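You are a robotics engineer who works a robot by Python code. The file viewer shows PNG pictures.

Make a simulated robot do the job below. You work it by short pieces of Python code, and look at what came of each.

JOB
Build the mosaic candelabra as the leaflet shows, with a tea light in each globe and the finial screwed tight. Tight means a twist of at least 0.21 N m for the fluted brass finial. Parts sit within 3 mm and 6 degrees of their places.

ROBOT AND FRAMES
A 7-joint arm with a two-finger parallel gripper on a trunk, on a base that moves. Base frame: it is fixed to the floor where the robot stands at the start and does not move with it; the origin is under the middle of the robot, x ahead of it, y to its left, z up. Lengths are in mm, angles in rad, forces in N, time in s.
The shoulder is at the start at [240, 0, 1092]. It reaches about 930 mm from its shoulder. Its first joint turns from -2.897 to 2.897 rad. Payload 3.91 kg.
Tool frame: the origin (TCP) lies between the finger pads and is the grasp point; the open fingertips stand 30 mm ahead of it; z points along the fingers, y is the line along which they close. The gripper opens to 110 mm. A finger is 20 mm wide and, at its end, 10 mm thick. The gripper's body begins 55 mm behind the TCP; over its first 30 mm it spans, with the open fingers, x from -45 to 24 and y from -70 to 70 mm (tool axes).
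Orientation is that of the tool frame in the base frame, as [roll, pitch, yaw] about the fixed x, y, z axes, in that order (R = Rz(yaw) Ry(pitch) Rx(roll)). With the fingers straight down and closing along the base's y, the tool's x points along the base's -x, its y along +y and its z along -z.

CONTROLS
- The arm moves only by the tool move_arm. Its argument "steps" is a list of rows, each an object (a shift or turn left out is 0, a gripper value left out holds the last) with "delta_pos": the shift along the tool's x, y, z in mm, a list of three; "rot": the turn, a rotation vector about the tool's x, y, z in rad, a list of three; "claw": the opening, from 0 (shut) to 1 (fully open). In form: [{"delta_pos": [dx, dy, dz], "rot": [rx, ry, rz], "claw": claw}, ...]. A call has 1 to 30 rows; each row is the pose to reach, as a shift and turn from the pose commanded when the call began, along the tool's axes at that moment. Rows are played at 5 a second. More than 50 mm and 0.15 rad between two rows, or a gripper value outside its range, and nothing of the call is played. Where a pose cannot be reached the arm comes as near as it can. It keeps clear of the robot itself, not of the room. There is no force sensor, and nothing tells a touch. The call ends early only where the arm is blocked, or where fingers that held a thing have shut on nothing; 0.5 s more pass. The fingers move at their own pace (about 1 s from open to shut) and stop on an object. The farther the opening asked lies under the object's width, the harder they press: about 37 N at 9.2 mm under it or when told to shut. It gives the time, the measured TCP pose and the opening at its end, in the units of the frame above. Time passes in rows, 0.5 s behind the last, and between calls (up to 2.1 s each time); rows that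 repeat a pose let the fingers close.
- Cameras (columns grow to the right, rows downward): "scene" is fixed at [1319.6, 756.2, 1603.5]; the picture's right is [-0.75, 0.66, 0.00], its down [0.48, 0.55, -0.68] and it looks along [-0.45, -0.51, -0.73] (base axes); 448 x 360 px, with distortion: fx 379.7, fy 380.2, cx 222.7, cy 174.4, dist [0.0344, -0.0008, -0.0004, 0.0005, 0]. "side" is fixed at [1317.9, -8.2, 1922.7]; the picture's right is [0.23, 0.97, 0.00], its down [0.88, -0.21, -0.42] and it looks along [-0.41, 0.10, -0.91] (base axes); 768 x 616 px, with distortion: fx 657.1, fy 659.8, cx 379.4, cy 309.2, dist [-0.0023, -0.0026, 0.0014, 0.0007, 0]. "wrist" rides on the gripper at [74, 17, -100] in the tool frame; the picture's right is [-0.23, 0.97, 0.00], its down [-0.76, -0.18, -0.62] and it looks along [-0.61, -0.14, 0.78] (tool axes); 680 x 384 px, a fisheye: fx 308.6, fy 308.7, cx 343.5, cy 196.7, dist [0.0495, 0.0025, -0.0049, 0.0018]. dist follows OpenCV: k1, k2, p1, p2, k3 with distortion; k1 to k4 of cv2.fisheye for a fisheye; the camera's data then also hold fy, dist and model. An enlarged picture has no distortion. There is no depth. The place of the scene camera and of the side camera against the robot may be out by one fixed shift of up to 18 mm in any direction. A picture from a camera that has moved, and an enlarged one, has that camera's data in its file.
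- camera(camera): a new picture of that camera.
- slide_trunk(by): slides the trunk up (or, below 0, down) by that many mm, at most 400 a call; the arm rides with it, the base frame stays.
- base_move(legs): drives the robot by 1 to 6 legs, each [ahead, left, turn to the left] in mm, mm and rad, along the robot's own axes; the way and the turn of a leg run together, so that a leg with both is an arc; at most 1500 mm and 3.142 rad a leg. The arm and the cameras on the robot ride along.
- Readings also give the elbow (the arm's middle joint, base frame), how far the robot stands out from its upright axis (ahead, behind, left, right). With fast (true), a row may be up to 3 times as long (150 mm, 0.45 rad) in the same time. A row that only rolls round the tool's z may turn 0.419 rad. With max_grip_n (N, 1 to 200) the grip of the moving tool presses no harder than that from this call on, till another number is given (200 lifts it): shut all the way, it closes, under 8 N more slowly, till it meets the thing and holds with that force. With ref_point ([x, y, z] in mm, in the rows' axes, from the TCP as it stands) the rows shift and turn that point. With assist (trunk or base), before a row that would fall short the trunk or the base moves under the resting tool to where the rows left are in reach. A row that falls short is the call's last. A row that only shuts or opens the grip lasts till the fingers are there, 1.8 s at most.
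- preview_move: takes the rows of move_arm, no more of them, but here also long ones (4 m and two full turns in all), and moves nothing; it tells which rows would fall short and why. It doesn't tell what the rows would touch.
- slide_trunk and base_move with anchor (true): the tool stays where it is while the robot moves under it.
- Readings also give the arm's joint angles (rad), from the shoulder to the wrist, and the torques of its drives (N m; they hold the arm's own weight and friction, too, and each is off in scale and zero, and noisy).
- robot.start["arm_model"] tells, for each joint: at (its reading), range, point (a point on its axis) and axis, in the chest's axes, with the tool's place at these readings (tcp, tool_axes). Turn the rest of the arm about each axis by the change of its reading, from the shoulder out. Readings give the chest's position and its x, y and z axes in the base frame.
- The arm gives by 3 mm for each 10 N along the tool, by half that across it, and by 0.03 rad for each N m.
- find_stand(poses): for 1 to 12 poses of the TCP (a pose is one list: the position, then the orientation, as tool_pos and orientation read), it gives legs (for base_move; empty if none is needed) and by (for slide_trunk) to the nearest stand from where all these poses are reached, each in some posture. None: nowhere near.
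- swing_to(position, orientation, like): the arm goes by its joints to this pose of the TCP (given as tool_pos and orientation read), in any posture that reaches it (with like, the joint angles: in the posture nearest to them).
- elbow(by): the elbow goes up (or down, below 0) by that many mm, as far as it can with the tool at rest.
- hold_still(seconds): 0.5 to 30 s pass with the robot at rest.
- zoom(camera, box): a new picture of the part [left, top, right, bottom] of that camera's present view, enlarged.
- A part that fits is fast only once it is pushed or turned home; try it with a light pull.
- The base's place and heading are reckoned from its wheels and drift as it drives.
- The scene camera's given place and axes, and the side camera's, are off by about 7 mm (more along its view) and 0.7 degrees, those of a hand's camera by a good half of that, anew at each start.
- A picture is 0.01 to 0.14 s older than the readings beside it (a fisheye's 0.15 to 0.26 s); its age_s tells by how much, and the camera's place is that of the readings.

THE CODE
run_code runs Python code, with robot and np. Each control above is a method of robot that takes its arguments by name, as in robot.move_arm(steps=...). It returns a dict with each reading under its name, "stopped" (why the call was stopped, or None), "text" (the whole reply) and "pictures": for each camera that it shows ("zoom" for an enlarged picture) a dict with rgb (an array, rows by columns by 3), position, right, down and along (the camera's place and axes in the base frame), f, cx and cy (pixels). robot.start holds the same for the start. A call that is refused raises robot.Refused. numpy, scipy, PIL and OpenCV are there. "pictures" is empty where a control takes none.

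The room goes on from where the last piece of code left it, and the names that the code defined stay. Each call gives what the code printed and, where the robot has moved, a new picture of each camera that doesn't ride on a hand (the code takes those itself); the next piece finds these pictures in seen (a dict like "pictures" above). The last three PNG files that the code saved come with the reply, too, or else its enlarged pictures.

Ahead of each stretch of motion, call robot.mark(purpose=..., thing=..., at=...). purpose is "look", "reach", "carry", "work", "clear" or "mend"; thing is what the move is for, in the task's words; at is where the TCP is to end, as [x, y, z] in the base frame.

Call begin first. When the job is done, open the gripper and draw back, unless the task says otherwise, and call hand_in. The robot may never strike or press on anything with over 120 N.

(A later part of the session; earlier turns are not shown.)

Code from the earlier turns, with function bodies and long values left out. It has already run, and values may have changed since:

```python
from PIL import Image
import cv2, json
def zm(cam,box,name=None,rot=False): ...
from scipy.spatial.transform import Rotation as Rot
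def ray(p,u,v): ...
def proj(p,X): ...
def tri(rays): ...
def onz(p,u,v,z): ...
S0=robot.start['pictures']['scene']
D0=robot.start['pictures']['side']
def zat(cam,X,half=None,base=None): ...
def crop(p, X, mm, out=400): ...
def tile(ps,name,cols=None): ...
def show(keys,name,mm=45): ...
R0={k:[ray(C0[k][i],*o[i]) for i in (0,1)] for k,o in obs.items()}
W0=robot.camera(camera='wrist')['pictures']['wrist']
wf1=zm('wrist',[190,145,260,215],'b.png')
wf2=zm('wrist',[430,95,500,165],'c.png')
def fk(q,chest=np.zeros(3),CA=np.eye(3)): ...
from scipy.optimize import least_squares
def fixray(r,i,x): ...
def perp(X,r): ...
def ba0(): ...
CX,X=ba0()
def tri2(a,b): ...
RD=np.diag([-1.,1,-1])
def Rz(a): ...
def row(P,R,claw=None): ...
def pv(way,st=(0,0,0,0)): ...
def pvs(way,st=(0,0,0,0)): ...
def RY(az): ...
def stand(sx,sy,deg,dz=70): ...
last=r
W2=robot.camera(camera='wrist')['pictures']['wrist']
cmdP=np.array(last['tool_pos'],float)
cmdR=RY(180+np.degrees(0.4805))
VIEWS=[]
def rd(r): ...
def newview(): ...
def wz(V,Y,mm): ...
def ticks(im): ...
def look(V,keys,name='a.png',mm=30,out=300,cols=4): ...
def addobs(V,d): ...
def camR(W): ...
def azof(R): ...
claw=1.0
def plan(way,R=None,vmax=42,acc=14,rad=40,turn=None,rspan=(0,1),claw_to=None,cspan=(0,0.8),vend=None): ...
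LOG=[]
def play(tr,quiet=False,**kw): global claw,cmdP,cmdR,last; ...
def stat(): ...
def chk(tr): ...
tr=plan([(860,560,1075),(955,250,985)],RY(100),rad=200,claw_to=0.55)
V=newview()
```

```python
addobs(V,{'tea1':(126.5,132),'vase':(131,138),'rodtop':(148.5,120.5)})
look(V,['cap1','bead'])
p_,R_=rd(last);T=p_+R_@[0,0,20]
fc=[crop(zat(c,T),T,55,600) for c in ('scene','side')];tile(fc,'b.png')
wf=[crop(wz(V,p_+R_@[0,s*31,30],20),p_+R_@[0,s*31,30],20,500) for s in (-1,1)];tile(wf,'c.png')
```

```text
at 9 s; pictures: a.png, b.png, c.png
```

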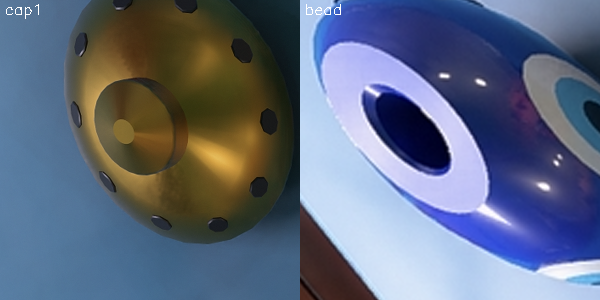

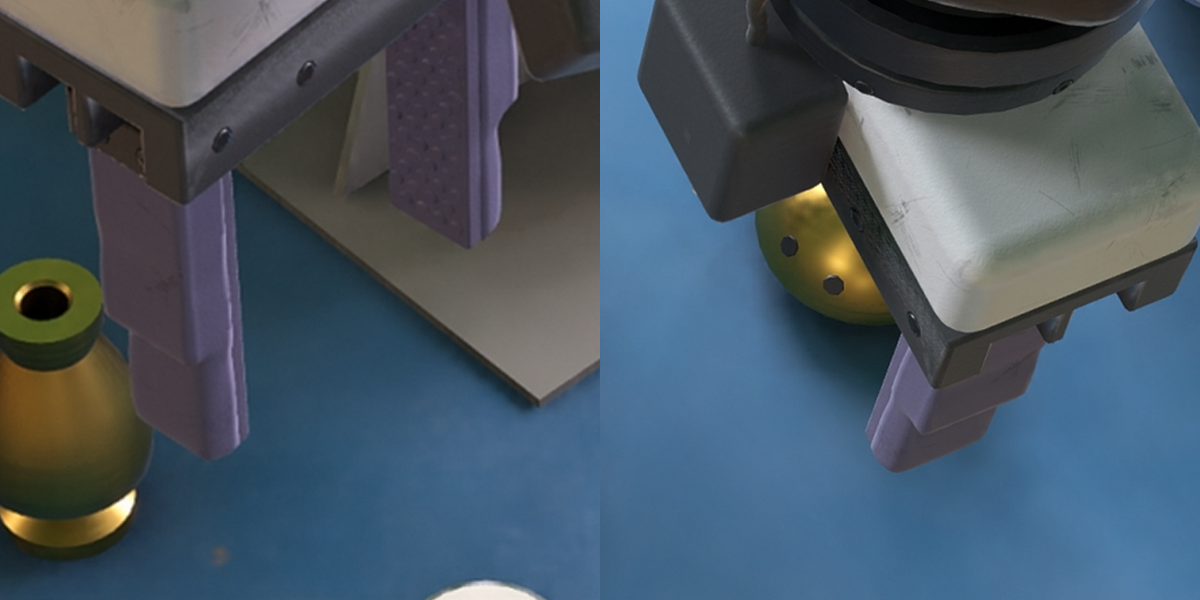

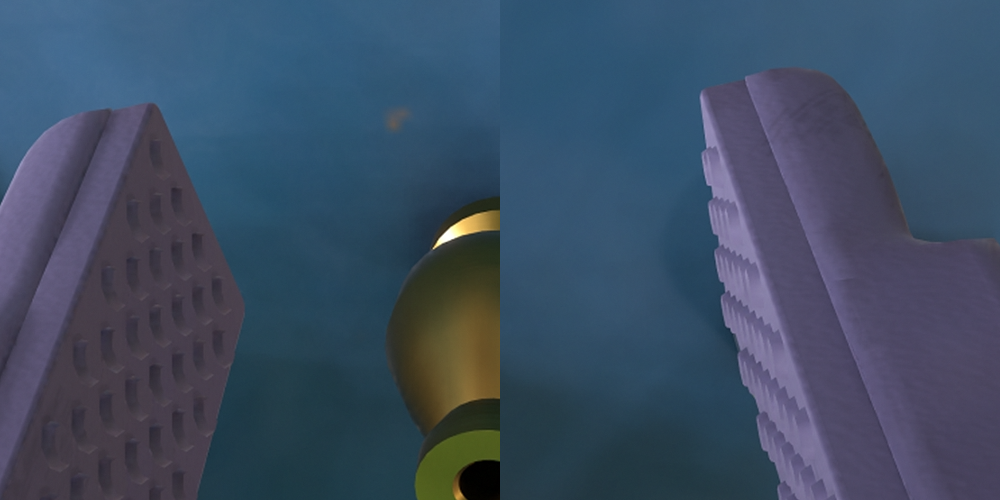

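```python
addobs(V,{'cap1':(123.5,131.5),'bead':(106.5,128.5)})
def camdir(W,r): return camR(W).T@r[1]
TIPS=[(110,1,-1,camdir(W0,ray(wf1,345,155))),(110,-1,-1,camdir(W0,ray(wf1,489,416))),(110,1,1,camdir(W0,ray(wf2,198,182))),(110,-1,1,camdir(W0,ray(wf2,198,492))),
 (59.9,1,-1,camdir(V['W'],ray(wf[0],155,101))),(59.9,-1,-1,camdir(V['W'],ray(wf[0],246,311))),(59.9,1,1,camdir(V['W'],ray(wf[1],200,90)))]
V['ftips']=[(0,1,-1,ray(fc[0],472,250)),(0,-1,-1,ray(fc[0],388,205)),(0,1,1,ray(fc[0],249,433)),(1,-1,1,ray(fc[1],264,432))]
R0.pop('f1',None);R0.pop('f2',None);X.pop('f1',None);X.pop('f2',None)
def nominal():
    ps=[];Rs=[]
    for W,r_ in [(W0,robot.start)]+[(U['W'],U['r']) for U in VIEWS]:
        p_,R_=rd(r_);ps.append(R_.T@(W['position']-p_));Rs.append(R_.T@camR(W))
    return np.array(ps),Rot.from_matrix(Rs).mean().as_matrix()
rv=lambda w:Rot.from_rotvec(np.array(w)*1e-3).as_matrix()
def ba(verbose=True):
    global CX,MP,MR,NP,NR
    ps,NR=nominal();NP=ps.mean(0)
    names=list(R0);Vs=[U for U in VIEWS if any(k in R0 for k in U['obs'])];n=len(names)
    def unpack(v):
        return v[:12],v[12:15],v[15:21],v[21:24],dict(zip(names,v[24:24+3*n].reshape(-1,3))),v[24+3*n:].reshape(-1,6)
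    def res(v):
        x,s,m,g,Y,dv=unpack(v);o=[s/12,(x[0:3]-s)/6,(x[6:9]-s)/6,x[3:6]/10,x[9:12]/10,m[:3]/3,m[3:]/6,[(g[0]-10)/0.3,(g[1]-1)/1,(g[2]-g[1])/0.3]]
        mp=np.array([74,17,-100])+m[:3];mr=rv(m[3:])@NR
        for k in names:
            for i in (0,1): o.append(perp(Y[k],fixray(R0[k][i],i,x))/0.2)
        o.append([(Y[a][2]-Y[b][2])/0.2 for a,b in [('tea1','tea2'),('cap1','cap2'),('globe1','globe2'),('cupL','cupR')]])
        o.append((Y['rodtop']-Y['rodbase'])[:2]/0.2)
        tip=lambda w,a,b:np.array([a*g[0],b*(w/2+(g[1] if w>100 else g[2])),30])
        for w,a,b,d in TIPS:o.append(perp(tip(w,a,b),(mp,mr@d))/0.15)
        for U,d in zip(Vs,dv):
            p_,R_=rd(U['r']);p=p_+d[:3];R=rv(d[3:])@R_
            Rc=camR(U['W'])@NR.T;pc=U['W']['position']-Rc@NP
            o+=[d[:3]/0.7,d[3:]/1.5,(p-pc)/0.7,Rot.from_matrix(R@Rc.T).as_rotvec()/1.5e-3]
            for k,r_ in U['obs'].items():
                if k in Y:o.append(perp(Y[k],(p+R@mp,R@mr@camdir(U['W'],r_)))/0.25)
            for i,a,b,r_ in U.get('ftips',[]):o.append(perp(p+R@tip(U['r']['grip_width'],a,b),fixray(r_,i,x))/0.3)
        return np.concatenate(o)
    s=least_squares(res,np.r_[CX,np.zeros(9),10,1,1,np.array([X0_[k] for k in names]).ravel(),np.zeros(6*len(Vs))])
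    x,sh,m,g,Y,dv=unpack(s.x);CX=x;MP=np.array([74,17,-100])+m[:3];MR=rv(m[3:])@NR
    for U,d in zip(Vs,dv):
        p_,R_=rd(U['r']);U['T']=(p_+d[:3],rv(d[3:])@R_)
    if verbose:print('cost',s.cost,len(s.fun),'\ncams',x,'\nmount',m,'g',g,'\nviews',dv,'\nnominal',ps)
    return Y
X0_=dict(X)
X.update(ba())
for k in X:print(k,X[k])
```

```text
cost 28.374259379549375 210 
cams [ 5.83 -2.46 -0.57  6.36  3.82  2.28 10.11  8.97 -4.1  -1.6   1.08 -4.13] 
mount [-3.3   2.76  2.03 -4.68 -0.5   1.62] g [9.76 0.9  0.88] 
views [[-0.08  0.56 -0.12  0.39  0.92 -1.52]
 [-0.42  0.61 -0.23  0.02  0.93  0.89]] 
nominal [[ 73.45  18.83 -99.88]
 [ 73.29  19.94 -99.61]
 [ 75.45  18.22 -98.34]]
rodtop [1083.42  355.45  945.5 ]
vase [925.58 111.01 829.35]
bead [663.3  373.24 797.11]
hub [991.99 -89.62 783.39]
fin [1106.04   25.84  825.08]
cupR [986.66  15.24 790.91]
tea1 [887.2  215.94 775.68]
cap1 [871.13 311.15 810.49]
cap2 [1099.4   -95.88  810.46]
rodbase [1083.52  355.5   798.53]
cupL [ 997.68 -194.57  790.87]
tea2 [1044.28  128.11  775.61]
globe1 [814.62 420.8  859.45]
globe2 [1061.28 -361.    859.51]
at 9 s; pictures: none, as the robot has not moved
```

```python
TZ=759.4
def chest(): return np.array(last['chest position']),np.array(last['chest axes']).T
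def ik(P,R,ez,q0=None):
    c,CA=chest();q0=np.array(last['joint angles']) if q0 is None else q0
    def res(q):
        p,Rq,pts,_=fk(q,c,CA)
        return np.r_[p-P,Rot.from_matrix(Rq@R.T).as_rotvec()*300,(pts[3][2]-ez)*0.3,(q-q0)*0.05]
    return least_squares(res,q0).x
LEAF=np.array([[779+12*t,156-421*t,1020] for t in np.linspace(0,1,40)])
def clear(q):
    c,CA=chest();p,Rq,pts,_=fk(q,c,CA);o=[]
    for a,b in [(pts[1],pts[3]),(pts[4],pts[5]),(pts[5],p)]:
        S=a+np.linspace(0,1,30)[:,None]*(b-a);o.append(np.linalg.norm(S[:,None]-LEAF[None],axis=2).min())
    return np.array(o).round()
for nm,P,az in [('vase',(926,111,850),95),('hub',(992,-90,792),93),('fin',(1106,26,810),90),('tea1',(887,216,797),90),('cap2',(1099,-96,820),90),('globe2',(1061,-361,878),90),('bead',(663,373,798),150)]:
    for ez in (1080,1140,1200,1260):
        q=ik(np.array(P,float),RY(az),ez);print(nm,ez,clear(q),q)
```

```text
vase 1080 [193.  98. 146.] [-0.84  1.36  1.79  2.21  1.87  1.53 -2.58]
vase 1140 [206. 113. 146.] [-0.8   1.54  1.87  2.21  1.78  1.35 -2.62]
vase 1200 [219. 126. 146.] [-0.73  1.71  1.97  2.21  1.7   1.17 -2.66]
vase 1260 [232. 138. 146.] [-0.64  1.89  2.09  2.21  1.61  0.97 -2.67]
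hub 1080 [ 87. 145. 207.] [-0.19  1.37  1.86  1.89  1.86  1.37 -2.9 ]
hub 1140 [128. 172. 207.] [-0.12  1.55  1.99  1.89  1.73  1.18 -2.94]
hub 1200 [166. 191. 207.] [-0.02  1.73  2.15  1.89  1.59  0.97 -2.97]
hub 1260 [198. 197. 207.] [ 0.13  1.91  2.36  1.89  1.4   0.74 -2.94]
fin 1080 [ 96. 172. 323.] [-0.28  1.35  1.73  1.55  1.79  1.41 -2.39]
fin 1140 [132. 196. 323.] [-0.23  1.54  1.92  1.55  1.59  1.22 -2.42]
fin 1200 [168. 225. 323.] [-0.14  1.73  2.14  1.55  1.37  1.01 -2.4 ]
fin 1260 [200. 259. 323.] [ 0.03  1.92  2.45  1.55  1.04  0.77 -2.28]
tea1 1080 [237. 112. 125.] [-1.12  1.37  1.94  2.16  1.94  1.39 -2.2 ]
tea1 1140 [241. 115. 125.] [-1.05  1.55  2.03  2.16  1.86  1.21 -2.26]
tea1 1200 [244. 118. 125.] [-0.95  1.73  2.15  2.16  1.77  1.01 -2.32]
tea1 1260 [248. 120. 125.] [-0.8   1.91  2.3   2.16  1.68  0.78 -2.36]
cap2 1080 [ 84. 195. 313.] [-0.04  1.35  1.69  1.51  1.79  1.44 -2.59]
cap2 1140 [128. 218. 313.] [ 0.    1.54  1.89  1.51  1.59  1.25 -2.61]
cap2 1200 [166. 244. 313.] [ 0.09  1.72  2.12  1.51  1.36  1.04 -2.59]
cap2 1260 [197. 268. 313.] [ 0.25  1.92  2.43  1.51  1.02  0.81 -2.47]
globe2 1080 [ 87. 197. 287.] [ 0.61  1.32  1.4   1.12  1.87  1.61 -2.79]
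globe2 1140 [128. 222. 287.] [ 0.61  1.52  1.73  1.12  1.55  1.41 -2.82]
globe2 1200 [166. 244. 287.] [ 0.67  1.72  2.07  1.12  1.2   1.2  -2.77]
globe2 1260 [202. 252. 287.] [ 0.87  1.92  2.57  1.12  0.66  0.98 -2.59]
bead 1080 [262. 247. 247.] [-1.95  1.38  1.96  2.23  1.97  1.39 -2.5 ]
bead 1140 [262. 247. 247.] [-1.87  1.55  2.05  2.23  1.89  1.21 -2.57]
bead 1200 [262. 247. 247.] [-1.77  1.73  2.16  2.23  1.82  1.02 -2.63]
bead 1260 [262. 247. 247.] [-1.62  1.91  2.3   2.23  1.75  0.79 -2.69]
at 9 s; pictures: none, as the robot has not moved
```

```python
robot.mark(purpose='reach',thing='brass vase spacer',at=[926,111,850])
OFF=np.array([-1.3,1.9,-0.3])  # true minus commanded
tr=plan([np.array([925.6,111,925])-OFF,np.array([925.6,111,875])-OFF],RY(100),rad=60,claw_to=0.42)
play(tr)
def poseof(U):
    if 'T' in U: return U['T']
    p_,R_=rd(U['r']);Rc=camR(U['W'])@NR.T;pc=U['W']['position']-Rc@NP
    return (p_+pc)/2,Rot.from_matrix([R_,Rc]).mean().as_matrix()
def wfix(U,p,T=None):
    P,R=T or poseof(U);q=dict(p);M=R@MR
    q['position']=P+R@MP;q['right'],q['down'],q['along']=M.T;return q
def ffix(p,i):
    q=dict(p);R=rv(CX[6*i+3:6*i+6]);q['position']=p['position']+CX[6*i:6*i+3]
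    for k in ('right','down','along'):q[k]=R@p[k]
    return q
def wcrop(U,Y,mm,out=500):
    W=wfix(U,U['W']);u,v=proj(W,Y)[0];d=np.linalg.norm(np.array(Y)-W['position'])
    h=max(28,mm*330/d*1.05)
    z=zm('wrist',[int(max(0,u-h)),int(max(0,v-h)),int(min(680,u+h)),int(min(384,v+h))])
    return crop(wfix(U,z),Y,mm,out)
def fcrop(i,Y,mm,out=500):
    cam=('scene','side')[i];B=ffix((S0,D0)[i],i);d=np.linalg.norm(np.array(Y)-B['position'])
    return crop(ffix(zat(cam,Y,max((30,50)[i],mm*B['f']/d*1.3),B),i),Y,mm,out)
def circ(C,r,n=72,R=np.eye(3)):
    a=np.linspace(0,2*np.pi,n,endpoint=False);return np.array(C)+(np.stack([np.cos(a),np.sin(a),0*a],1)*r)@R.T
def draw(p,cs,col=(255,0,255),n=48):
    im=p['rgb'].copy()
    for C,r in cs:
        for u,v in proj(p,circ(C,r,n)):
            if abs(u)<5000 and abs(v)<5000: cv2.circle(im,(int(round(u*16)),int(round(v*16))),12,col,-1,cv2.LINE_AA,4)
    return im
V=newview();print(poseof(V)[0])
Y=X['vase'];cs=[(Y,13),(Y,6.5),(Y-[0,0,70],16)]
c=wcrop(V,Y-[0,0,20],40);c0=fcrop(0,Y-[0,0,20],50)
tile([draw(c,cs),draw(c0,cs)],'a.png')
```

```text
t 11.5 cmd [926.9 109.1 875.3] az 100.0 err [0.7 0.  0.5] rot(mrad) [ 2.42 -2.21 -1.33] grip 45.1 
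  q [-0.813, 1.503, 1.784, 2.231, 1.759, 1.447, -2.702] tau [1.63, 17.2, -9.53, 0.02, 0.02, 0.38, 0.17] elbow [694.4, 381.6, 1132.2] chest [473.1, -1.9, 1164.8]
[926.16 109.62 876.02]
at 12 s; pictures: scene, side, w.png, a.png
```

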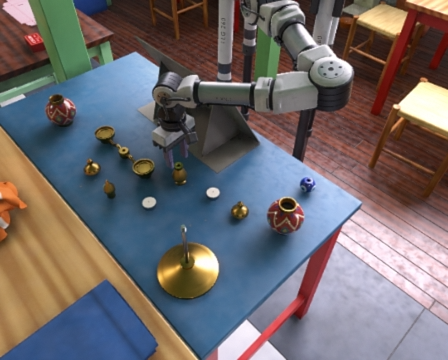

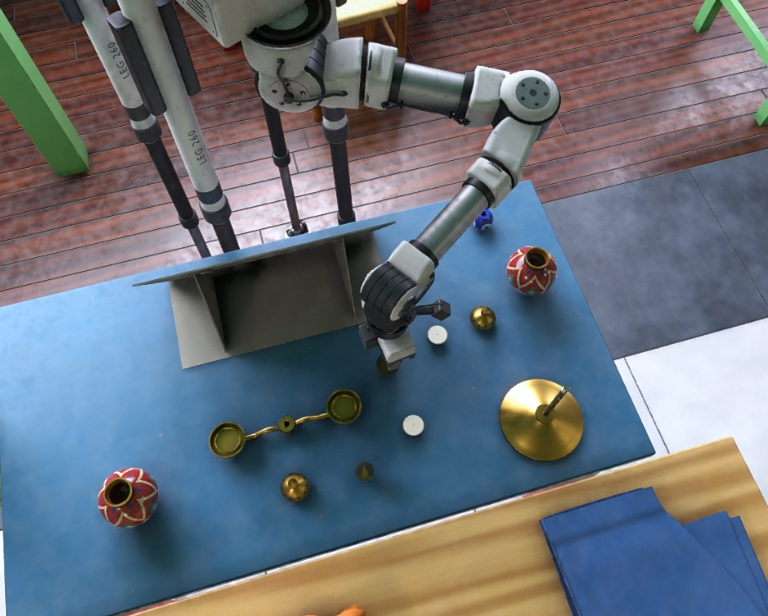

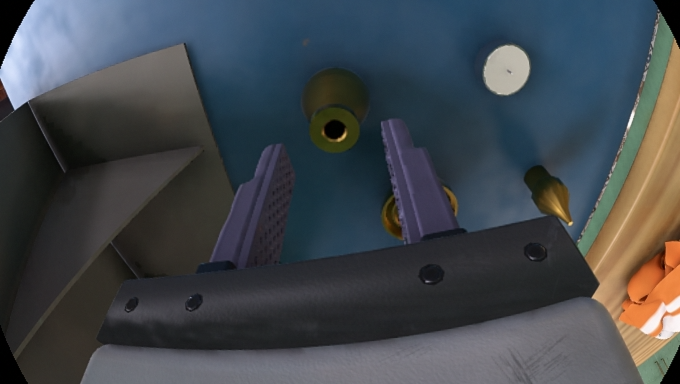

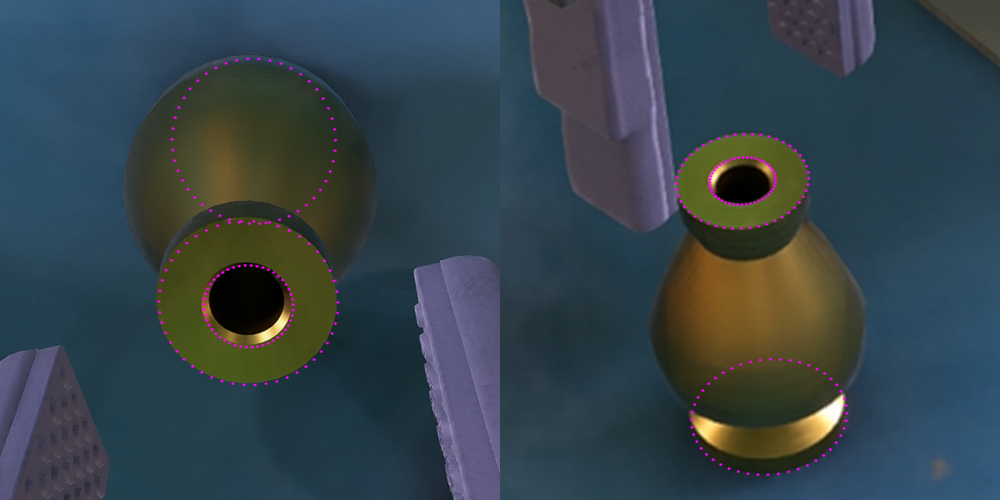

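```python
from scipy.ndimage import map_coordinates,gaussian_filter
def fitc(ps,C,cs,freez=False,freer=False,win=(14,7,4),arc=None,n=120):
    """cs: [(dz,r)] coaxial level circles; returns centre, radii, rms px"""
    if isinstance(ps,dict): ps=[ps]
    C=np.array(C,float);rs=np.array([c[1] for c in cs],float);ims=[gaussian_filter(p['rgb'].astype(float),(1,1,0)) for p in ps]
    for w in win:
        E=[]
        for p,im in zip(ps,ims):
            for j,(dz,_) in enumerate(cs):
                uv=proj(p,circ(C+[0,0,dz],rs[j],n));t=np.roll(uv,-1,0)-np.roll(uv,1,0);nn=np.stack([t[:,1],-t[:,0]],1);nn/=np.linalg.norm(nn,axis=1)[:,None]
                s=np.arange(-w,w+.01,.25);S=uv[:,None]+s[None,:,None]*nn[:,None]
                I=np.stack([map_coordinates(im[...,c],[S[...,1],S[...,0]],order=1,mode='nearest') for c in range(3)],-1)
                G=gaussian_filter(np.linalg.norm(np.gradient(I,axis=1),axis=2),(0,2));k=G.argmax(1)
                ok=(k>1)&(k<len(s)-2)&(G.max(1)>0.5)
                if arc is not None: ok&=np.abs((np.arange(n)*360/n-arc[0]+180)%360-180)<=arc[1]
                E.append((p,j,S[np.arange(n),k],nn,ok))
        def res(v):
            c=C+[v[0],v[1],v[2]*freez]
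            return np.concatenate([((proj(p,circ(c+[0,0,cs[j][0]],rs[j]+v[3+j]*freer,n))-e)*nn).sum(1)[ok] for p,j,e,nn,ok in E]+[v*1e-3])
        s_=least_squares(res,np.zeros(3+len(cs)),loss='cauchy',f_scale=1.0);v=s_.x
        C=C+[v[0],v[1],v[2]*freez];rs=rs+v[3:]*freer
    return C,rs,round(float(np.median(np.abs(s_.fun))),2)
C,rs,e=fitc(c,X['vase'],[(0,13),(0,6.5)],freer=True);print(C,rs,e)
def rawobs(U,p,Y):
    d=np.array([p['right'],p['down'],p['along']])@(np.array(Y)-p['position']);d=camR(U['W'])@d;return U['W']['position'],d/np.linalg.norm(d)
V['obs']['vase']=rawobs(V,c,C)
def hold(cl,**kw): return play([(cmdP,cmdR,cl)],**kw)
G=cmdP+(C+[0,0,21]-poseof(V)[0]);print(G)
play(plan([G]),quiet=True)
hold(0.0,max_grip_n=35)
V=newview();P,R=poseof(V);c=wcrop(V,C,25)
C2,_,e=fitc(c,C,[(0,rs[0]),(0,rs[1])]);print('in tool',R.T@(C2-P),e)
tile([draw(c,[(C2,13),(C2,6.5)])],'a.png');VR=rs
```

```text
[925.31 111.54 829.35] [13.09  5.29] 0.49
[926.05 111.02 849.63]
t 13.3 cmd [926.05 111.02 849.63] az 100.0 err [ 0.05  1.78 -0.93] rot(mrad) [ 2.42 -2.21 -1.33] grip 25.5 
  q [-0.813, 1.471, 1.845, 2.21, 1.819, 1.414, -2.693] tau [1.1, 16.95, -9.39, -1.0, 0.37, 0.21, 0.26] elbow [691.7, 381.4, 1117.6] chest [473.0, -1.9, 1164.8]
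in tool [-0.25 -0.01 19.33] 0.99
at 13 s; pictures: scene, side, w.png, a.png
```

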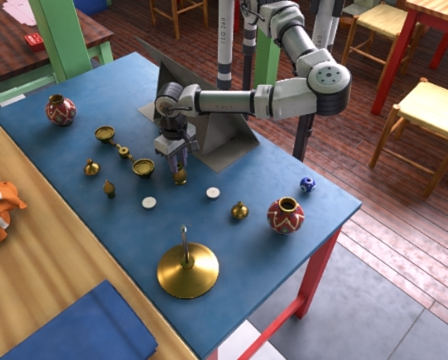

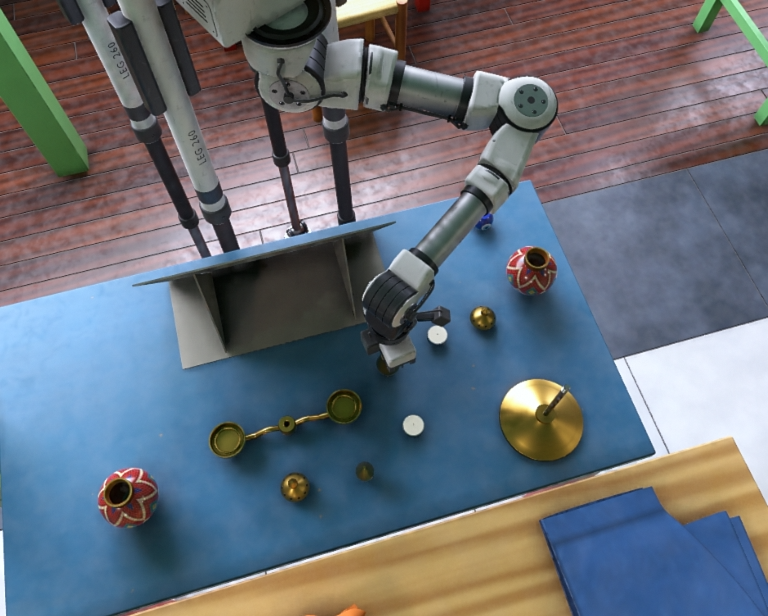

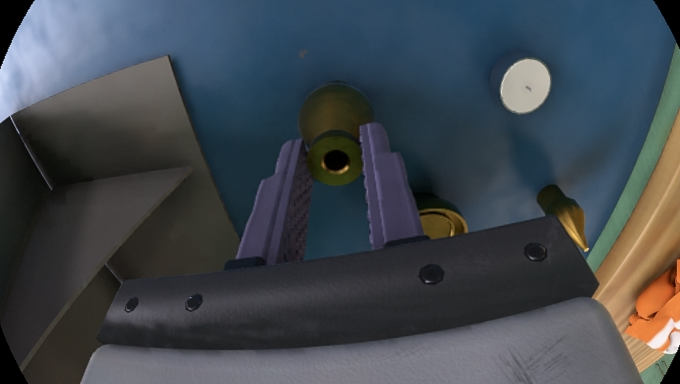

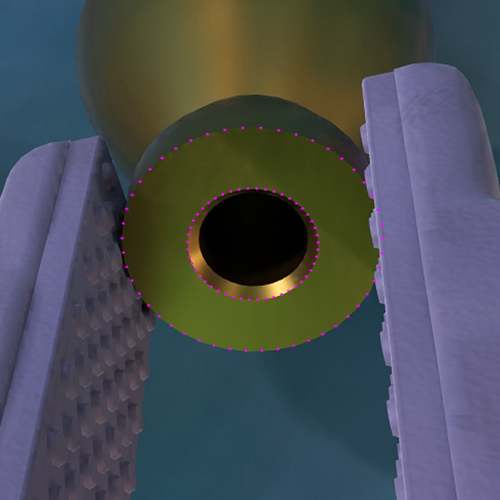

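```python
I3=(np.zeros(3),RD)   # tool-fixed level frame: z up, origin TCP
def tcrop(U,z,mm,out=500):
    U2=dict(U);U2['T']=I3;return wcrop(U2,np.array([0,0,-z],float),mm,out)
ref=tcrop(V,45,35)
robot.mark(purpose='carry',thing='brass vase spacer',at=[1083,355,893])
RT=X['rodtop'].copy()
tr=plan([cmdP+[0,0,90],(1010,240,1052),RT+[-15,-22,105]],rad=[70,90])
print(chk(tr));play(tr)
V=newview();P,R=poseof(V);print(P)
c=wcrop(V,RT,15);now=tcrop(V,45,35);c0=fcrop(0,RT+[0,0,35],60);c1=fcrop(1,RT+[0,0,35],60)
Cr,rs,e=fitc(c,RT,[(0,3.9)],freer=True,win=(25,10,5));print(Cr,rs,e)
cs=[(RT,3.9),(P+R@[0,0,20],13),(P+R@[0,0,90],16)]
tile([ref,now,draw(c,[(Cr,rs[0])])],'a.png');tile([draw(c0,cs),draw(c1,cs)],'b.png')
```

```text
every row is in reach
t: 14.9
tool_pos: [974.6, 186.5, 1005.7]
orientation: [3.141, 0.003, 1.743]
grip_width: 0.0
joint angles: [-0.869, 1.663, 1.494, 2.03, 1.452, 1.597, -2.429]
joint torques: [1.75, 18.29, -10.09, -1.44, 0.25, 0.22, 0.1]
elbow: [670.7, 386.9, 1198.0]
joints allow a turn about the tool's z of: [5.411, -0.524]
trunk travel left (down, up): [-675.0, 7.0]
robot x, y, heading: [350.3, -63.1, 0.483]
stands out: [734.0, 340.0, 340.0, 340.0]
chest position: [472.7, 0.4, 1160.8]
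chest axes: [[0.887, 0.4619, -0.0001], [-0.4619, 0.887, -0.0001], [0.0001, 0.0001, 1.0]]
stopped in row 7: the held thing left the tool; the commanded pose is now the measured one
Traceback (most recent call last):
  File "code26", line 9, in <module>
    print(chk(tr));play(tr)
                   ~~~~^^^^
  File "code19", line 49, in play
    print(r['text']);raise RuntimeError('stopped')
                     ^^^^^^^^^^^^^^^^^^^^^^^^^^^^^
RuntimeError: stopped
at 15 s; pictures: scene, side, 156_zoom.png
```

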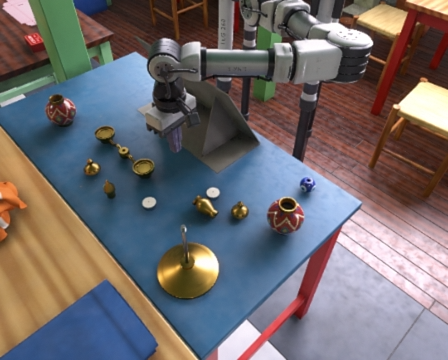

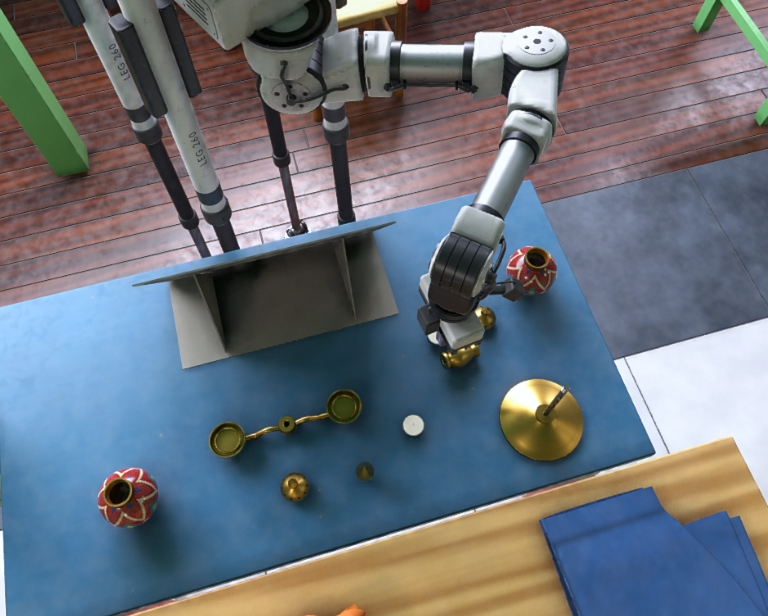

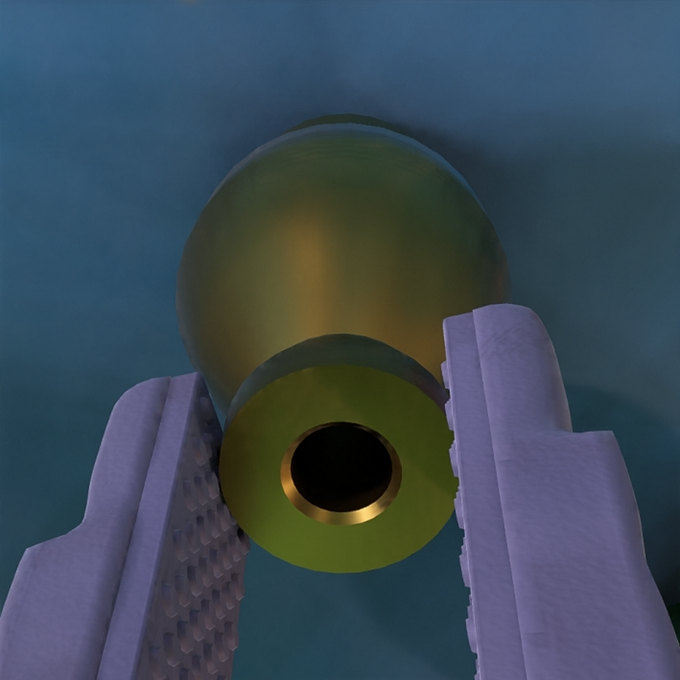

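```python
def resync():
    global cmdP,cmdR
    cmdP,cmdR=rd(last)
resync()
V=newview()
Y=np.array([935,245,780.])
a=[fcrop(0,Y,90,600),fcrop(1,Y,90,600)]
cs=[(X['tea1'],19),(X['cap1'],2),(X['rodbase'],17)]
tile([draw(p,cs) for p in a],'a.png')
print([ (np.round(t[0]).tolist()) for t in tr])
print(LOG[-2][2]['text'])
```

```text
[[926.0, 111.0, 857.0], [926.0, 111.0, 878.0], [929.0, 116.0, 912.0], [939.0, 131.0, 949.0], [955.0, 156.0, 978.0], [973.0, 184.0, 1003.0], [993.0, 214.0, 1024.0], [1013.0, 246.0, 1039.0], [1035.0, 280.0, 1048.0], [1053.0, 309.0, 1051.0], [1064.0, 327.0, 1051.0], [1068.0, 333.0, 1050.0]]
t: 13.3
tool_pos: [926.1, 112.8, 848.7]
orientation: [3.139, -0.002, 1.744]
grip_width: 25.5
joint angles: [-0.813, 1.471, 1.845, 2.21, 1.819, 1.414, -2.693]
joint torques: [1.1, 16.95, -9.39, -1.0, 0.37, 0.21, 0.26]
elbow: [691.7, 381.4, 1117.6]
joints allow a turn about the tool's z of: [5.76, -0.349]
trunk travel left (down, up): [-678.0, 4.0]
robot x, y, heading: [351.4, -66.2, 0.479]
stands out: [656.0, 340.0, 340.0, 340.0]
chest position: [473.0, -1.9, 1164.8]
chest axes: [[0.8869, 0.4619, 0.0001], [-0.4619, 0.8869, 0.0], [-0.0001, 0.0, 1.0]]
at 15 s; pictures: w.png, a.png
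```

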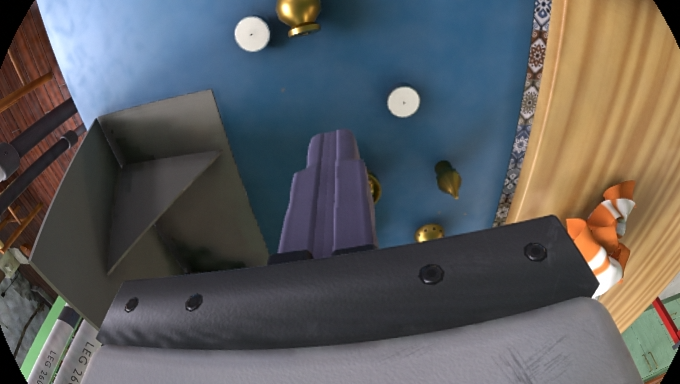

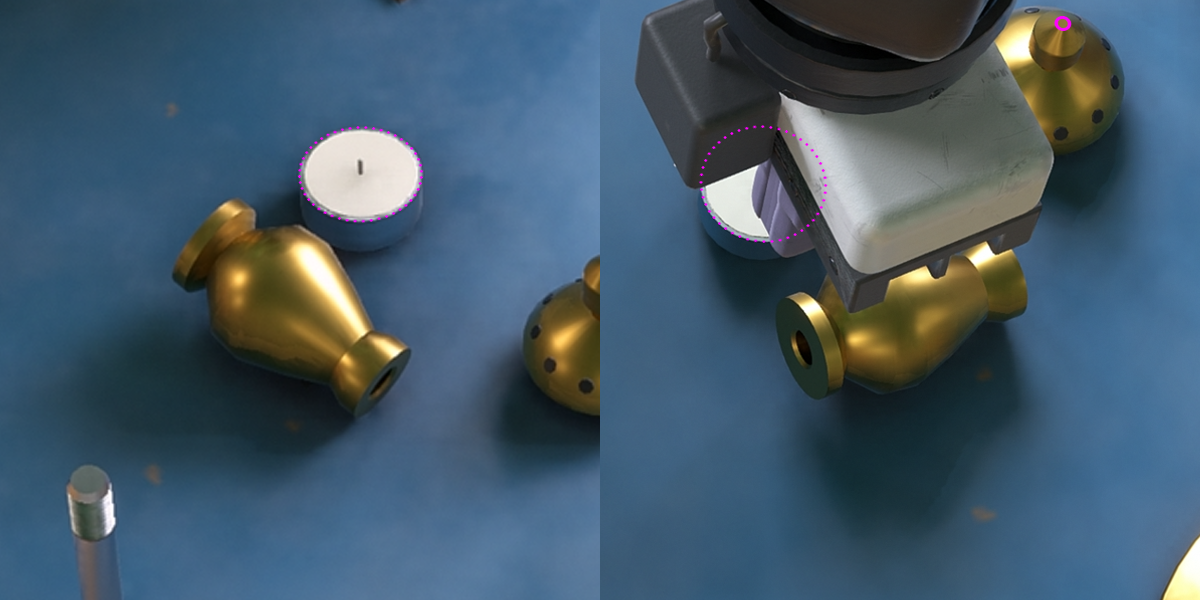

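```python
b=[fcrop(0,Y,50,600),fcrop(1,Y,50,600)]
top0=tri([ray(a[0],384,382),ray(a[1],408,280)]);bot0=tri([ray(a[0],209,241),ray(a[1],202,349)])
print(top0,bot0,np.linalg.norm(top0[0]-bot0[0]))
def frame(ax):
    ax=np.array(ax,float)/np.linalg.norm(ax);u=np.cross([0.3,0.1,1] if abs(ax[2])<0.7 else [0,1,0],ax);u/=np.linalg.norm(u);return np.stack([u,np.cross(ax,u),ax],1)
def drawprof(p,B,ax,prof,col=(255,0,255),n=48):
    im=p['rgb'].copy();F=frame(ax)
    for h,r in prof:
        for u,v in proj(p,circ(B+F[:,2]*h,r,n,F)):
            if abs(u)<5000 and abs(v)<5000: cv2.circle(im,(int(round(u*16)),int(round(v*16))),12,col,-1,cv2.LINE_AA,4)
    return im
VP=[(0,16),(4,16),(9,11),(16,18.5),(26,22),(38,19.5),(58,11),(66,13),(70,13)]
ax=top0[0]-bot0[0];ax/=np.linalg.norm(ax);print(ax)
tile([p['rgb'] for p in b]+[drawprof(p,bot0[0],ax,VP) for p in b],'a.png',2)
```

```text
(array([932.9 , 280.4 , 772.49]), [0.8, 0.8]) (array([943.78, 211.64, 783.35]), [0.52, 0.52]) 70.4572451362083
[-0.15  0.98 -0.15]
at 15 s; pictures: a.png
```

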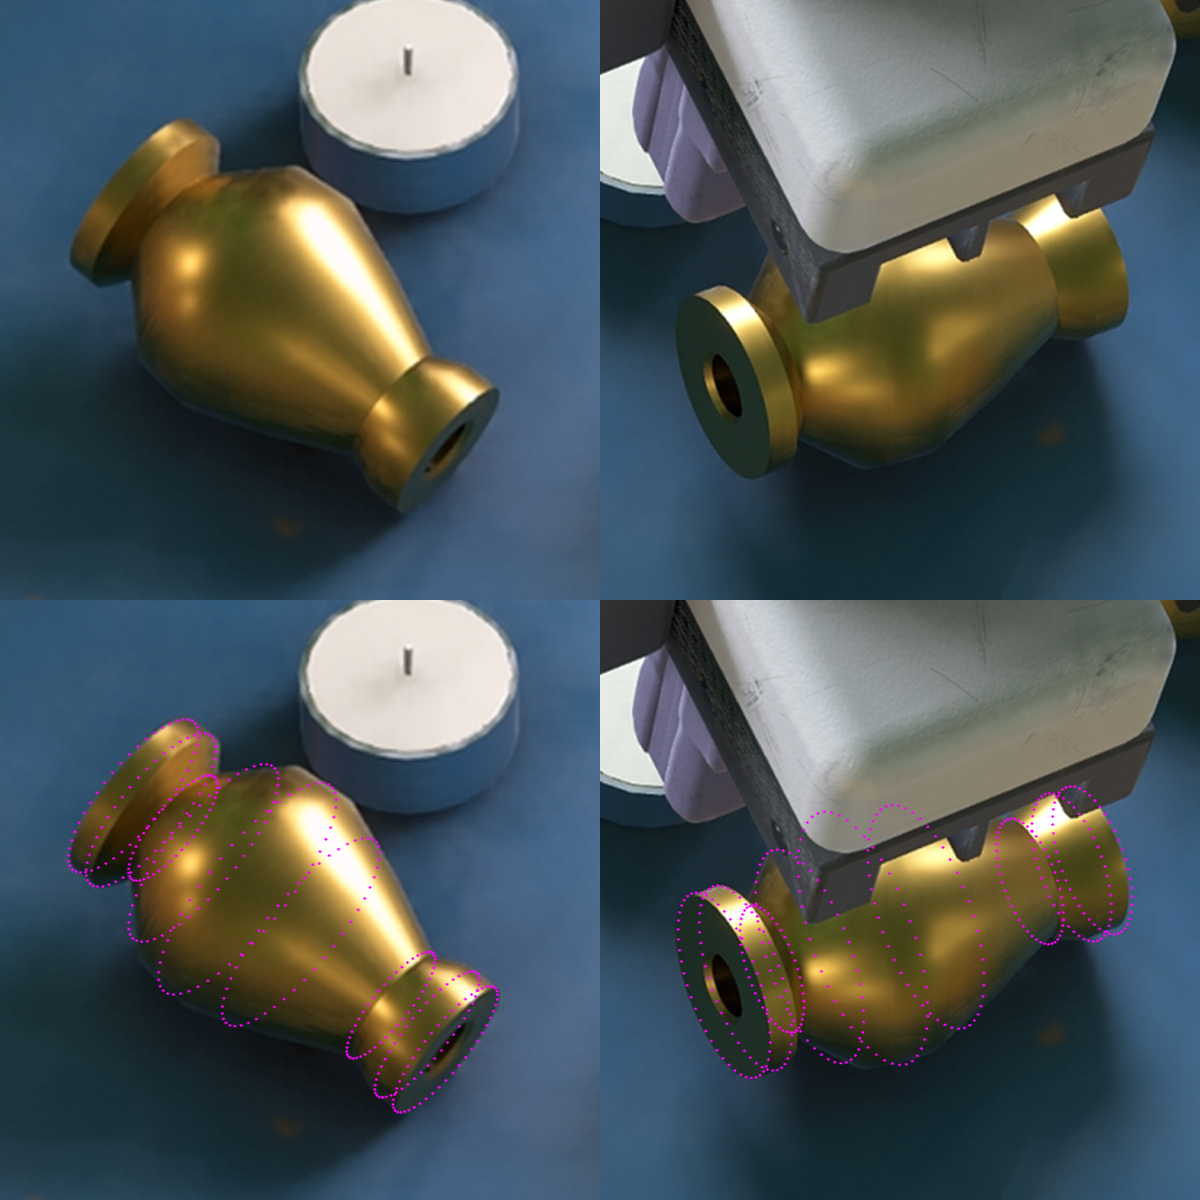

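```python
def rays_of(p,uv):
    d=((uv[:,0]-p['cx'])/p['f'])[:,None]*p['right']+((uv[:,1]-p['cy'])/p['f'])[:,None]*p['down']+p['along']
    return d/np.linalg.norm(d,axis=1)[:,None]
def outline(p,B,ax,prof,step=7):
    F=frame(ax);H,W=p['rgb'].shape[:2];m=np.zeros((H*2,W*2),np.uint8)
    cs=[proj(p,circ(B+F[:,2]*h,r,72,F))*2+0.5 for h,r in prof]
    for c1,c2 in zip(cs,cs[1:]): cv2.fillConvexPoly(m,cv2.convexHull(np.round(np.vstack([c1,c2])).astype(np.int32)),255)
    c=max(cv2.findContours(m,cv2.RETR_EXTERNAL,cv2.CHAIN_APPROX_NONE)[0],key=len)[:,0].astype(float)
    c=(gaussian_filter(c,(4,0),mode='wrap')-0.5)/2;t=np.roll(c,-3,0)-np.roll(c,3,0);n=np.stack([t[:,1],-t[:,0]],1);n/=np.linalg.norm(n,axis=1)[:,None]+1e-9
    ok=(c[:,0]>3)&(c[:,1]>3)&(c[:,0]<W-4)&(c[:,1]<H-4)
    return c[ok][::step*2],n[ok][::step*2]
def raydist(o,D,B,ax,prof):
    pr=np.array([(prof[0][0],-30)]+list(prof)+[(prof[-1][0],-30)],float);Hh=pr[:,0].max()-pr[:,0].min()
    Rr=np.hypot(Hh/2,pr[:,1].max())+2;t0=D@(B+ax*(pr[:,0].max()+pr[:,0].min())/2-o)
    def sd(t):
        Q=o-B+D[:,None]*t[...,None];h=Q@ax;r=np.linalg.norm(Q-h[...,None]*ax,axis=2);q=np.stack([h,r],-1)[...,None,:]
        a=pr[:-1];e=pr[1:]-a;s=np.clip(((q-a)*e).sum(-1)/((e*e).sum(-1)+1e-9),0,1);d=np.linalg.norm(q-a-s[...,None]*e,axis=-1).min(-1)
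        ins=(h>pr[0,0])&(h<pr[-1,0])&(r<np.interp(h,pr[1:-1,0],pr[1:-1,1]));return np.where(ins,-d,d)
    t=t0[:,None]+np.linspace(-Rr,Rr,61);w=Rr/30
    for _ in range(3):
        k=sd(t).argmin(1);t=t[np.arange(len(k)),k][:,None]+np.linspace(-w,w,13);w/=6
    return sd(t).min(1)
def fitsil(ps,B,ax,prof,freeprof=False,freeax=True,freez=True,win=(14,7,4),fs=0.2):
    B=np.array(B,float);ax=np.array(ax,float);ax/=np.linalg.norm(ax);prof=np.array(prof,float);ims=[gaussian_filter(p['rgb'].astype(float),(1,1,0)) for p in ps]
    for w in win:
        E=[]
        for p,im in zip(ps,ims):
            uv,nn=outline(p,B,ax,prof);s=np.arange(-w,w+.01,.25);S=uv[:,None]+s[None,:,None]*nn[:,None]
            I=np.stack([map_coordinates(im[...,c],[S[...,1],S[...,0]],order=1,mode='nearest') for c in range(3)],-1)
            G=gaussian_filter(np.linalg.norm(np.gradient(I,axis=1),axis=2),(0,2));k=G.argmax(1);ok=(k>1)&(k<len(s)-2)&(G.max(1)>0.8)
            if ok.any():E.append((p['position'],rays_of(p,S[np.arange(len(k)),k][ok])))
        F=frame(ax);m=len(prof)
        def un(v):
            a=ax+(F[:,0]*v[3]+F[:,1]*v[4])*0.02*freeax;pp=prof.copy()
            if freeprof: dp=v[5:].reshape(-1,2).copy();dp[0,0]=dp[-1,0]=0;pp=pp+dp
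            return B+v[:3]*[1,1,freez],a/np.linalg.norm(a),pp
        def res(v):
            b,a,pp=un(v);return np.concatenate([raydist(o,D,b,a,pp) for o,D in E]+[v[:5]*1e-3,v[5:]*0.05])
        def jac(v):
            return np.stack([(res(v+e*0.05)-res(v-e*0.05))/0.1 for e in np.eye(len(v))],1)
        s_=least_squares(res,np.zeros(5+2*m*freeprof),jac=jac,loss='cauchy',f_scale=fs*w/4,max_nfev=8);B,ax,prof=un(s_.x)
    return B,ax,prof,round(float(np.median(np.abs(s_.fun))),3)
import time;t0=time.time()
VP=[(0,16),(4,16),(9,11),(13,15),(22,22),(32,21),(57,11),(63,13.4),(70,13)]
VB,VA,VP,e=fitsil(b,bot0[0],ax,VP,freeprof=True);print(VB,VA*100,VP.round(1).tolist(),e,time.time()-t0)
def drawsil(p,*parts):
    im=p['rgb'].copy()
    for B,ax,prof in parts:
        for u,v in outline(p,np.array(B,float),np.array(ax,float),prof)[0]: cv2.circle(im,(int(round(u*16)),int(round(v*16))),14,(255,0,255),-1,cv2.LINE_AA,4)
    return im
tile([drawsil(p,(VB,VA,VP)) for p in b],'a.png')
def tiltR(az,t): return RY(az)@Rot.from_euler('y',np.radians(t)).as_matrix()   # t>0: fingers point toward az
aza=np.degrees(np.arctan2(VA[1],VA[0]));el=np.degrees(np.arcsin(VA[2]));print(aza,el)
RG=tiltR(aza,-(90-el-65));GP=VB+VA*26;TG=GP-RG[:,2]*15.5+RG[:,1]*1.5
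RP=tiltR(50,65);print(TG,'tip low',(TG+RG@[10,0,30])[2])
TP=RT+[0,0,26+15]-RP[:,2]*15.5
way=[(TG-RG[:,2]*60,RG),(TG,RG),(TG+[0,0,60],RG),(np.array([985,260,940]),tiltR(75,15)),(TP,RP),(TP-[0,0,162],RP),(TP-[0,0,162]-RP[:,2]*70,RP)]
print(robot.preview_move(steps=[row(*w) for w in way])['text'])
q=None
for P_,R_ in way:
    wz_=(P_-205*R_[:,2])[2];q=ik(P_,R_,(wz_+1163)/2+10,q);print(q,clear(q))
```

```text
[943.72 211.77 783.75] [-16.78  96.85 -18.41] [[0.0, 16.3], [4.9, 15.7], [10.6, 8.9], [11.5, 13.6], [20.2, 21.2], [30.6, 22.1], [57.9, 11.1], [64.2, 12.1], [70.0, 12.8]] 0.08 16.128491163253784
99.83241222274206 -10.609675710664733
[939.29 246.1  791.56] tip low 761.3478419821832
every row is in reach
[-1.18  1.41  1.83  1.73  1.14  1.22 -1.67] [248. 256. 252.]
[-1.14  1.35  1.91  1.74  1.21  1.12 -1.7 ] [238. 233. 252.]
[-1.17  1.43  1.83  1.82  1.15  1.18 -1.76] [246. 233. 228.]
[-0.91  1.58  1.63  2.02  1.84  1.61 -1.95] [228. 201. 214.]
[-0.93  1.51  1.75  2.06  2.86  1.49 -1.68] [222. 163. 191.]
[-0.87  1.3   2.03  1.86  3.15  1.38 -1.86] [193. 153. 209.]
[-0.9   1.35  2.05  2.08  3.13  1.56 -1.89] [201. 106. 153.]
at 15 s; pictures: scene, side, a.png
```

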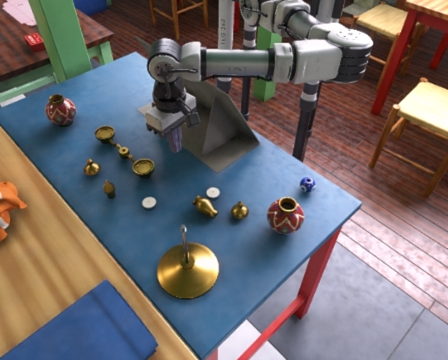

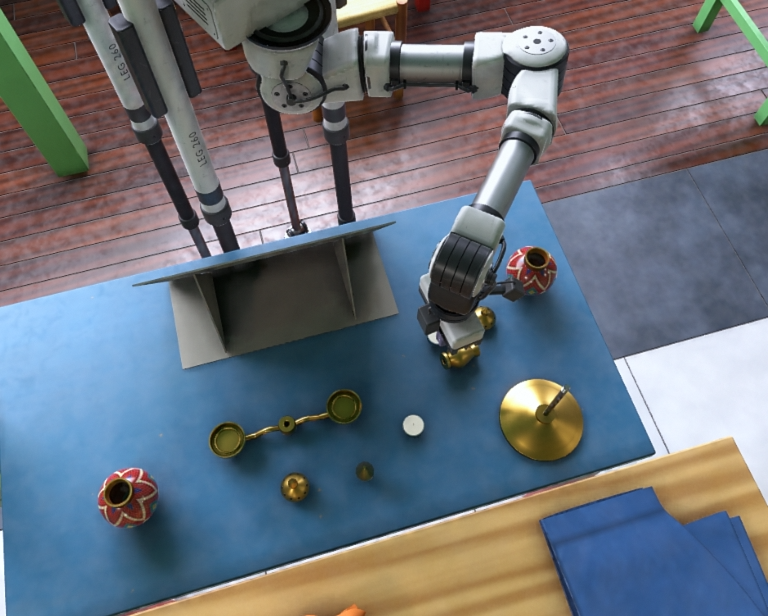

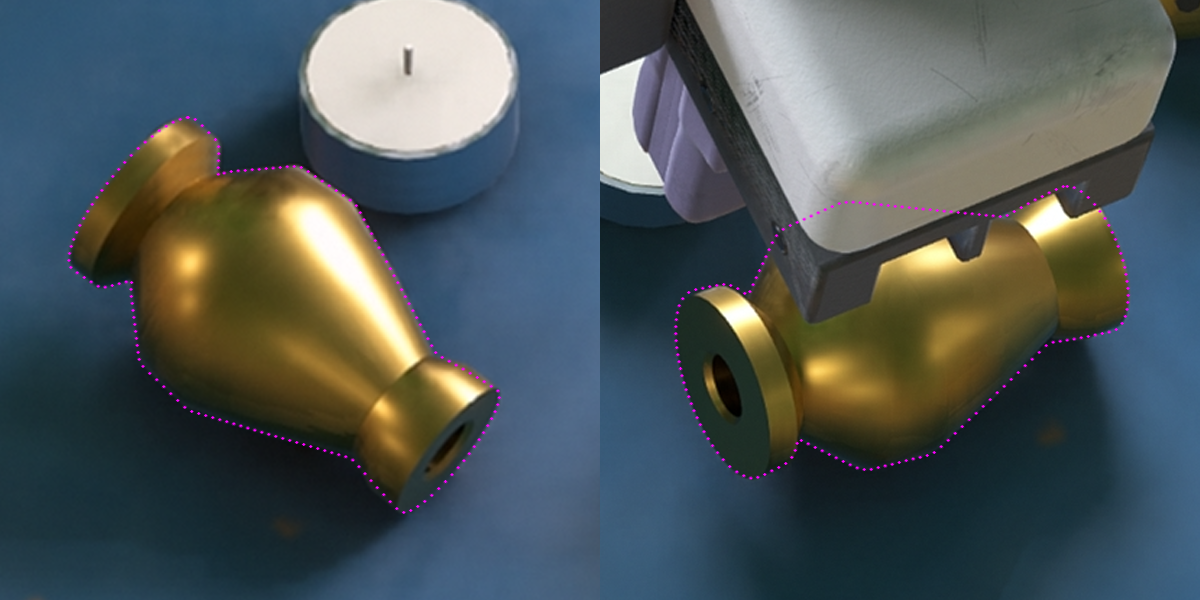

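```python
qg=ik(TG,RG,1075)
for th in (58,65):
  for az in (30,15,0,-15,-30):
    RP=tiltR(az,th);TP=RT+[0,0,28+15]-RP[:,2]*15.5;q=qg.copy();q[4]=2.0;o=[]
    for P_ in (TP,TP-[0,0,162],TP-[0,0,162]-RP[:,2]*50):
        wz_=(P_-205*RP[:,2])[2];q=ik(P_,RP,(wz_+1163)/2+10,q);o+=[q[4:],clear(q).min()]
    print(th,az,*o)
```

```text
58 30 [ 2.65  1.07 -1.36] 186.0 [ 3.04  0.94 -1.55] 168.0 [ 3.04  1.03 -1.55] 134.0
58 15 [ 2.5   0.76 -1.06] 207.0 [ 2.96  0.61 -1.29] 193.0 [ 2.94  0.66 -1.27] 167.0
58 0 [ 2.08  0.51 -0.51] 240.0 [ 2.52  0.32 -0.71] 226.0 [ 2.45  0.35 -0.63] 214.0
58 -15 [1.35 0.48 0.34] 261.0 [1.29 0.3  0.65] 242.0 [1.27 0.35 0.66] 258.0
58 -30 [ 3.99 -0.68 -2.19] 256.0 [ 3.91 -0.58 -1.86] 233.0 [ 3.92 -0.64 -1.87] 249.0
65 30 [ 2.86  1.05 -1.46] 167.0 [ 3.26  0.95 -1.68] 167.0 [ 3.27  1.04 -1.67] 132.0
65 15 [ 2.75  0.69 -1.22] 191.0 [ 3.27  0.58 -1.52] 194.0 [ 3.25  0.62 -1.48] 168.0
65 0 [ 2.31  0.38 -0.68] 229.0 [ 3.    0.21 -1.13] 229.0 [ 2.87  0.22 -0.98] 218.0
65 -15 [ 7.49  0.34 -5.77] 262.0 [ 7.08  0.21 -5.12] 243.0 [ 7.14  0.26 -5.16] 259.0
65 -30 [ 3.8  -0.61 -1.99] 256.0 [ 3.66 -0.57 -1.6 ] 233.0 [ 3.69 -0.63 -1.62] 249.0
at 15 s; pictures: none, as the robot has not moved
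```

```python
TH=57
RG=tiltR(aza,-(90-el-TH));GP=VB+VA*28;TG=GP-RG[:,2]*15.5+RG[:,1]*1.2;print('tip low',(TG+RG@[10,0,30])[2])
robot.mark(purpose='mend',thing='brass vase spacer',at=TG.tolist())
tr=plan([TG-RG[:,2]*85+[0,0,45],TG-RG[:,2]*42+[0,0,6]],RG,rad=80,claw_to=0.49,cspan=(0,0.6),rspan=(0,0.9))
print(len(tr),chk(tr));play(tr,max_grip_n=200)
V=newview();P,R=poseof(V);print(P-cmdP)
b=[wcrop(V,GP,45),fcrop(0,GP,70),fcrop(1,GP,70)]
B2,A2,_,e=fitsil(b[:1],VB,VA,VP,freez=False,freeax=False);print(B2-VB,e)
tile([drawsil(p,(VB,VA,VP)) for p in b],'a.png')
```

```text
tip low 761.1945240085205
10 every row is in reach
t 17.4 cmd [933.43 278.17 826.22] az 99.8 err [-1.23 -0.67  1.08] rot(mrad) [ 0.2 -0.4 -4. ] grip 54.2 
  q [-1.23, 1.119, 1.641, 1.644, 1.269, 1.463, -1.641] tau [1.24, 19.91, -10.17, 1.49, -0.61, 0.18, 0.12] elbow [550.4, 371.9, 1003.0] chest [472.6, -1.7, 1161.2]
[-1.78 -0.26  0.77]
[-1.06  0.45  0.  ] 0.189
at 17 s; pictures: scene, side, w.png, a.png
```

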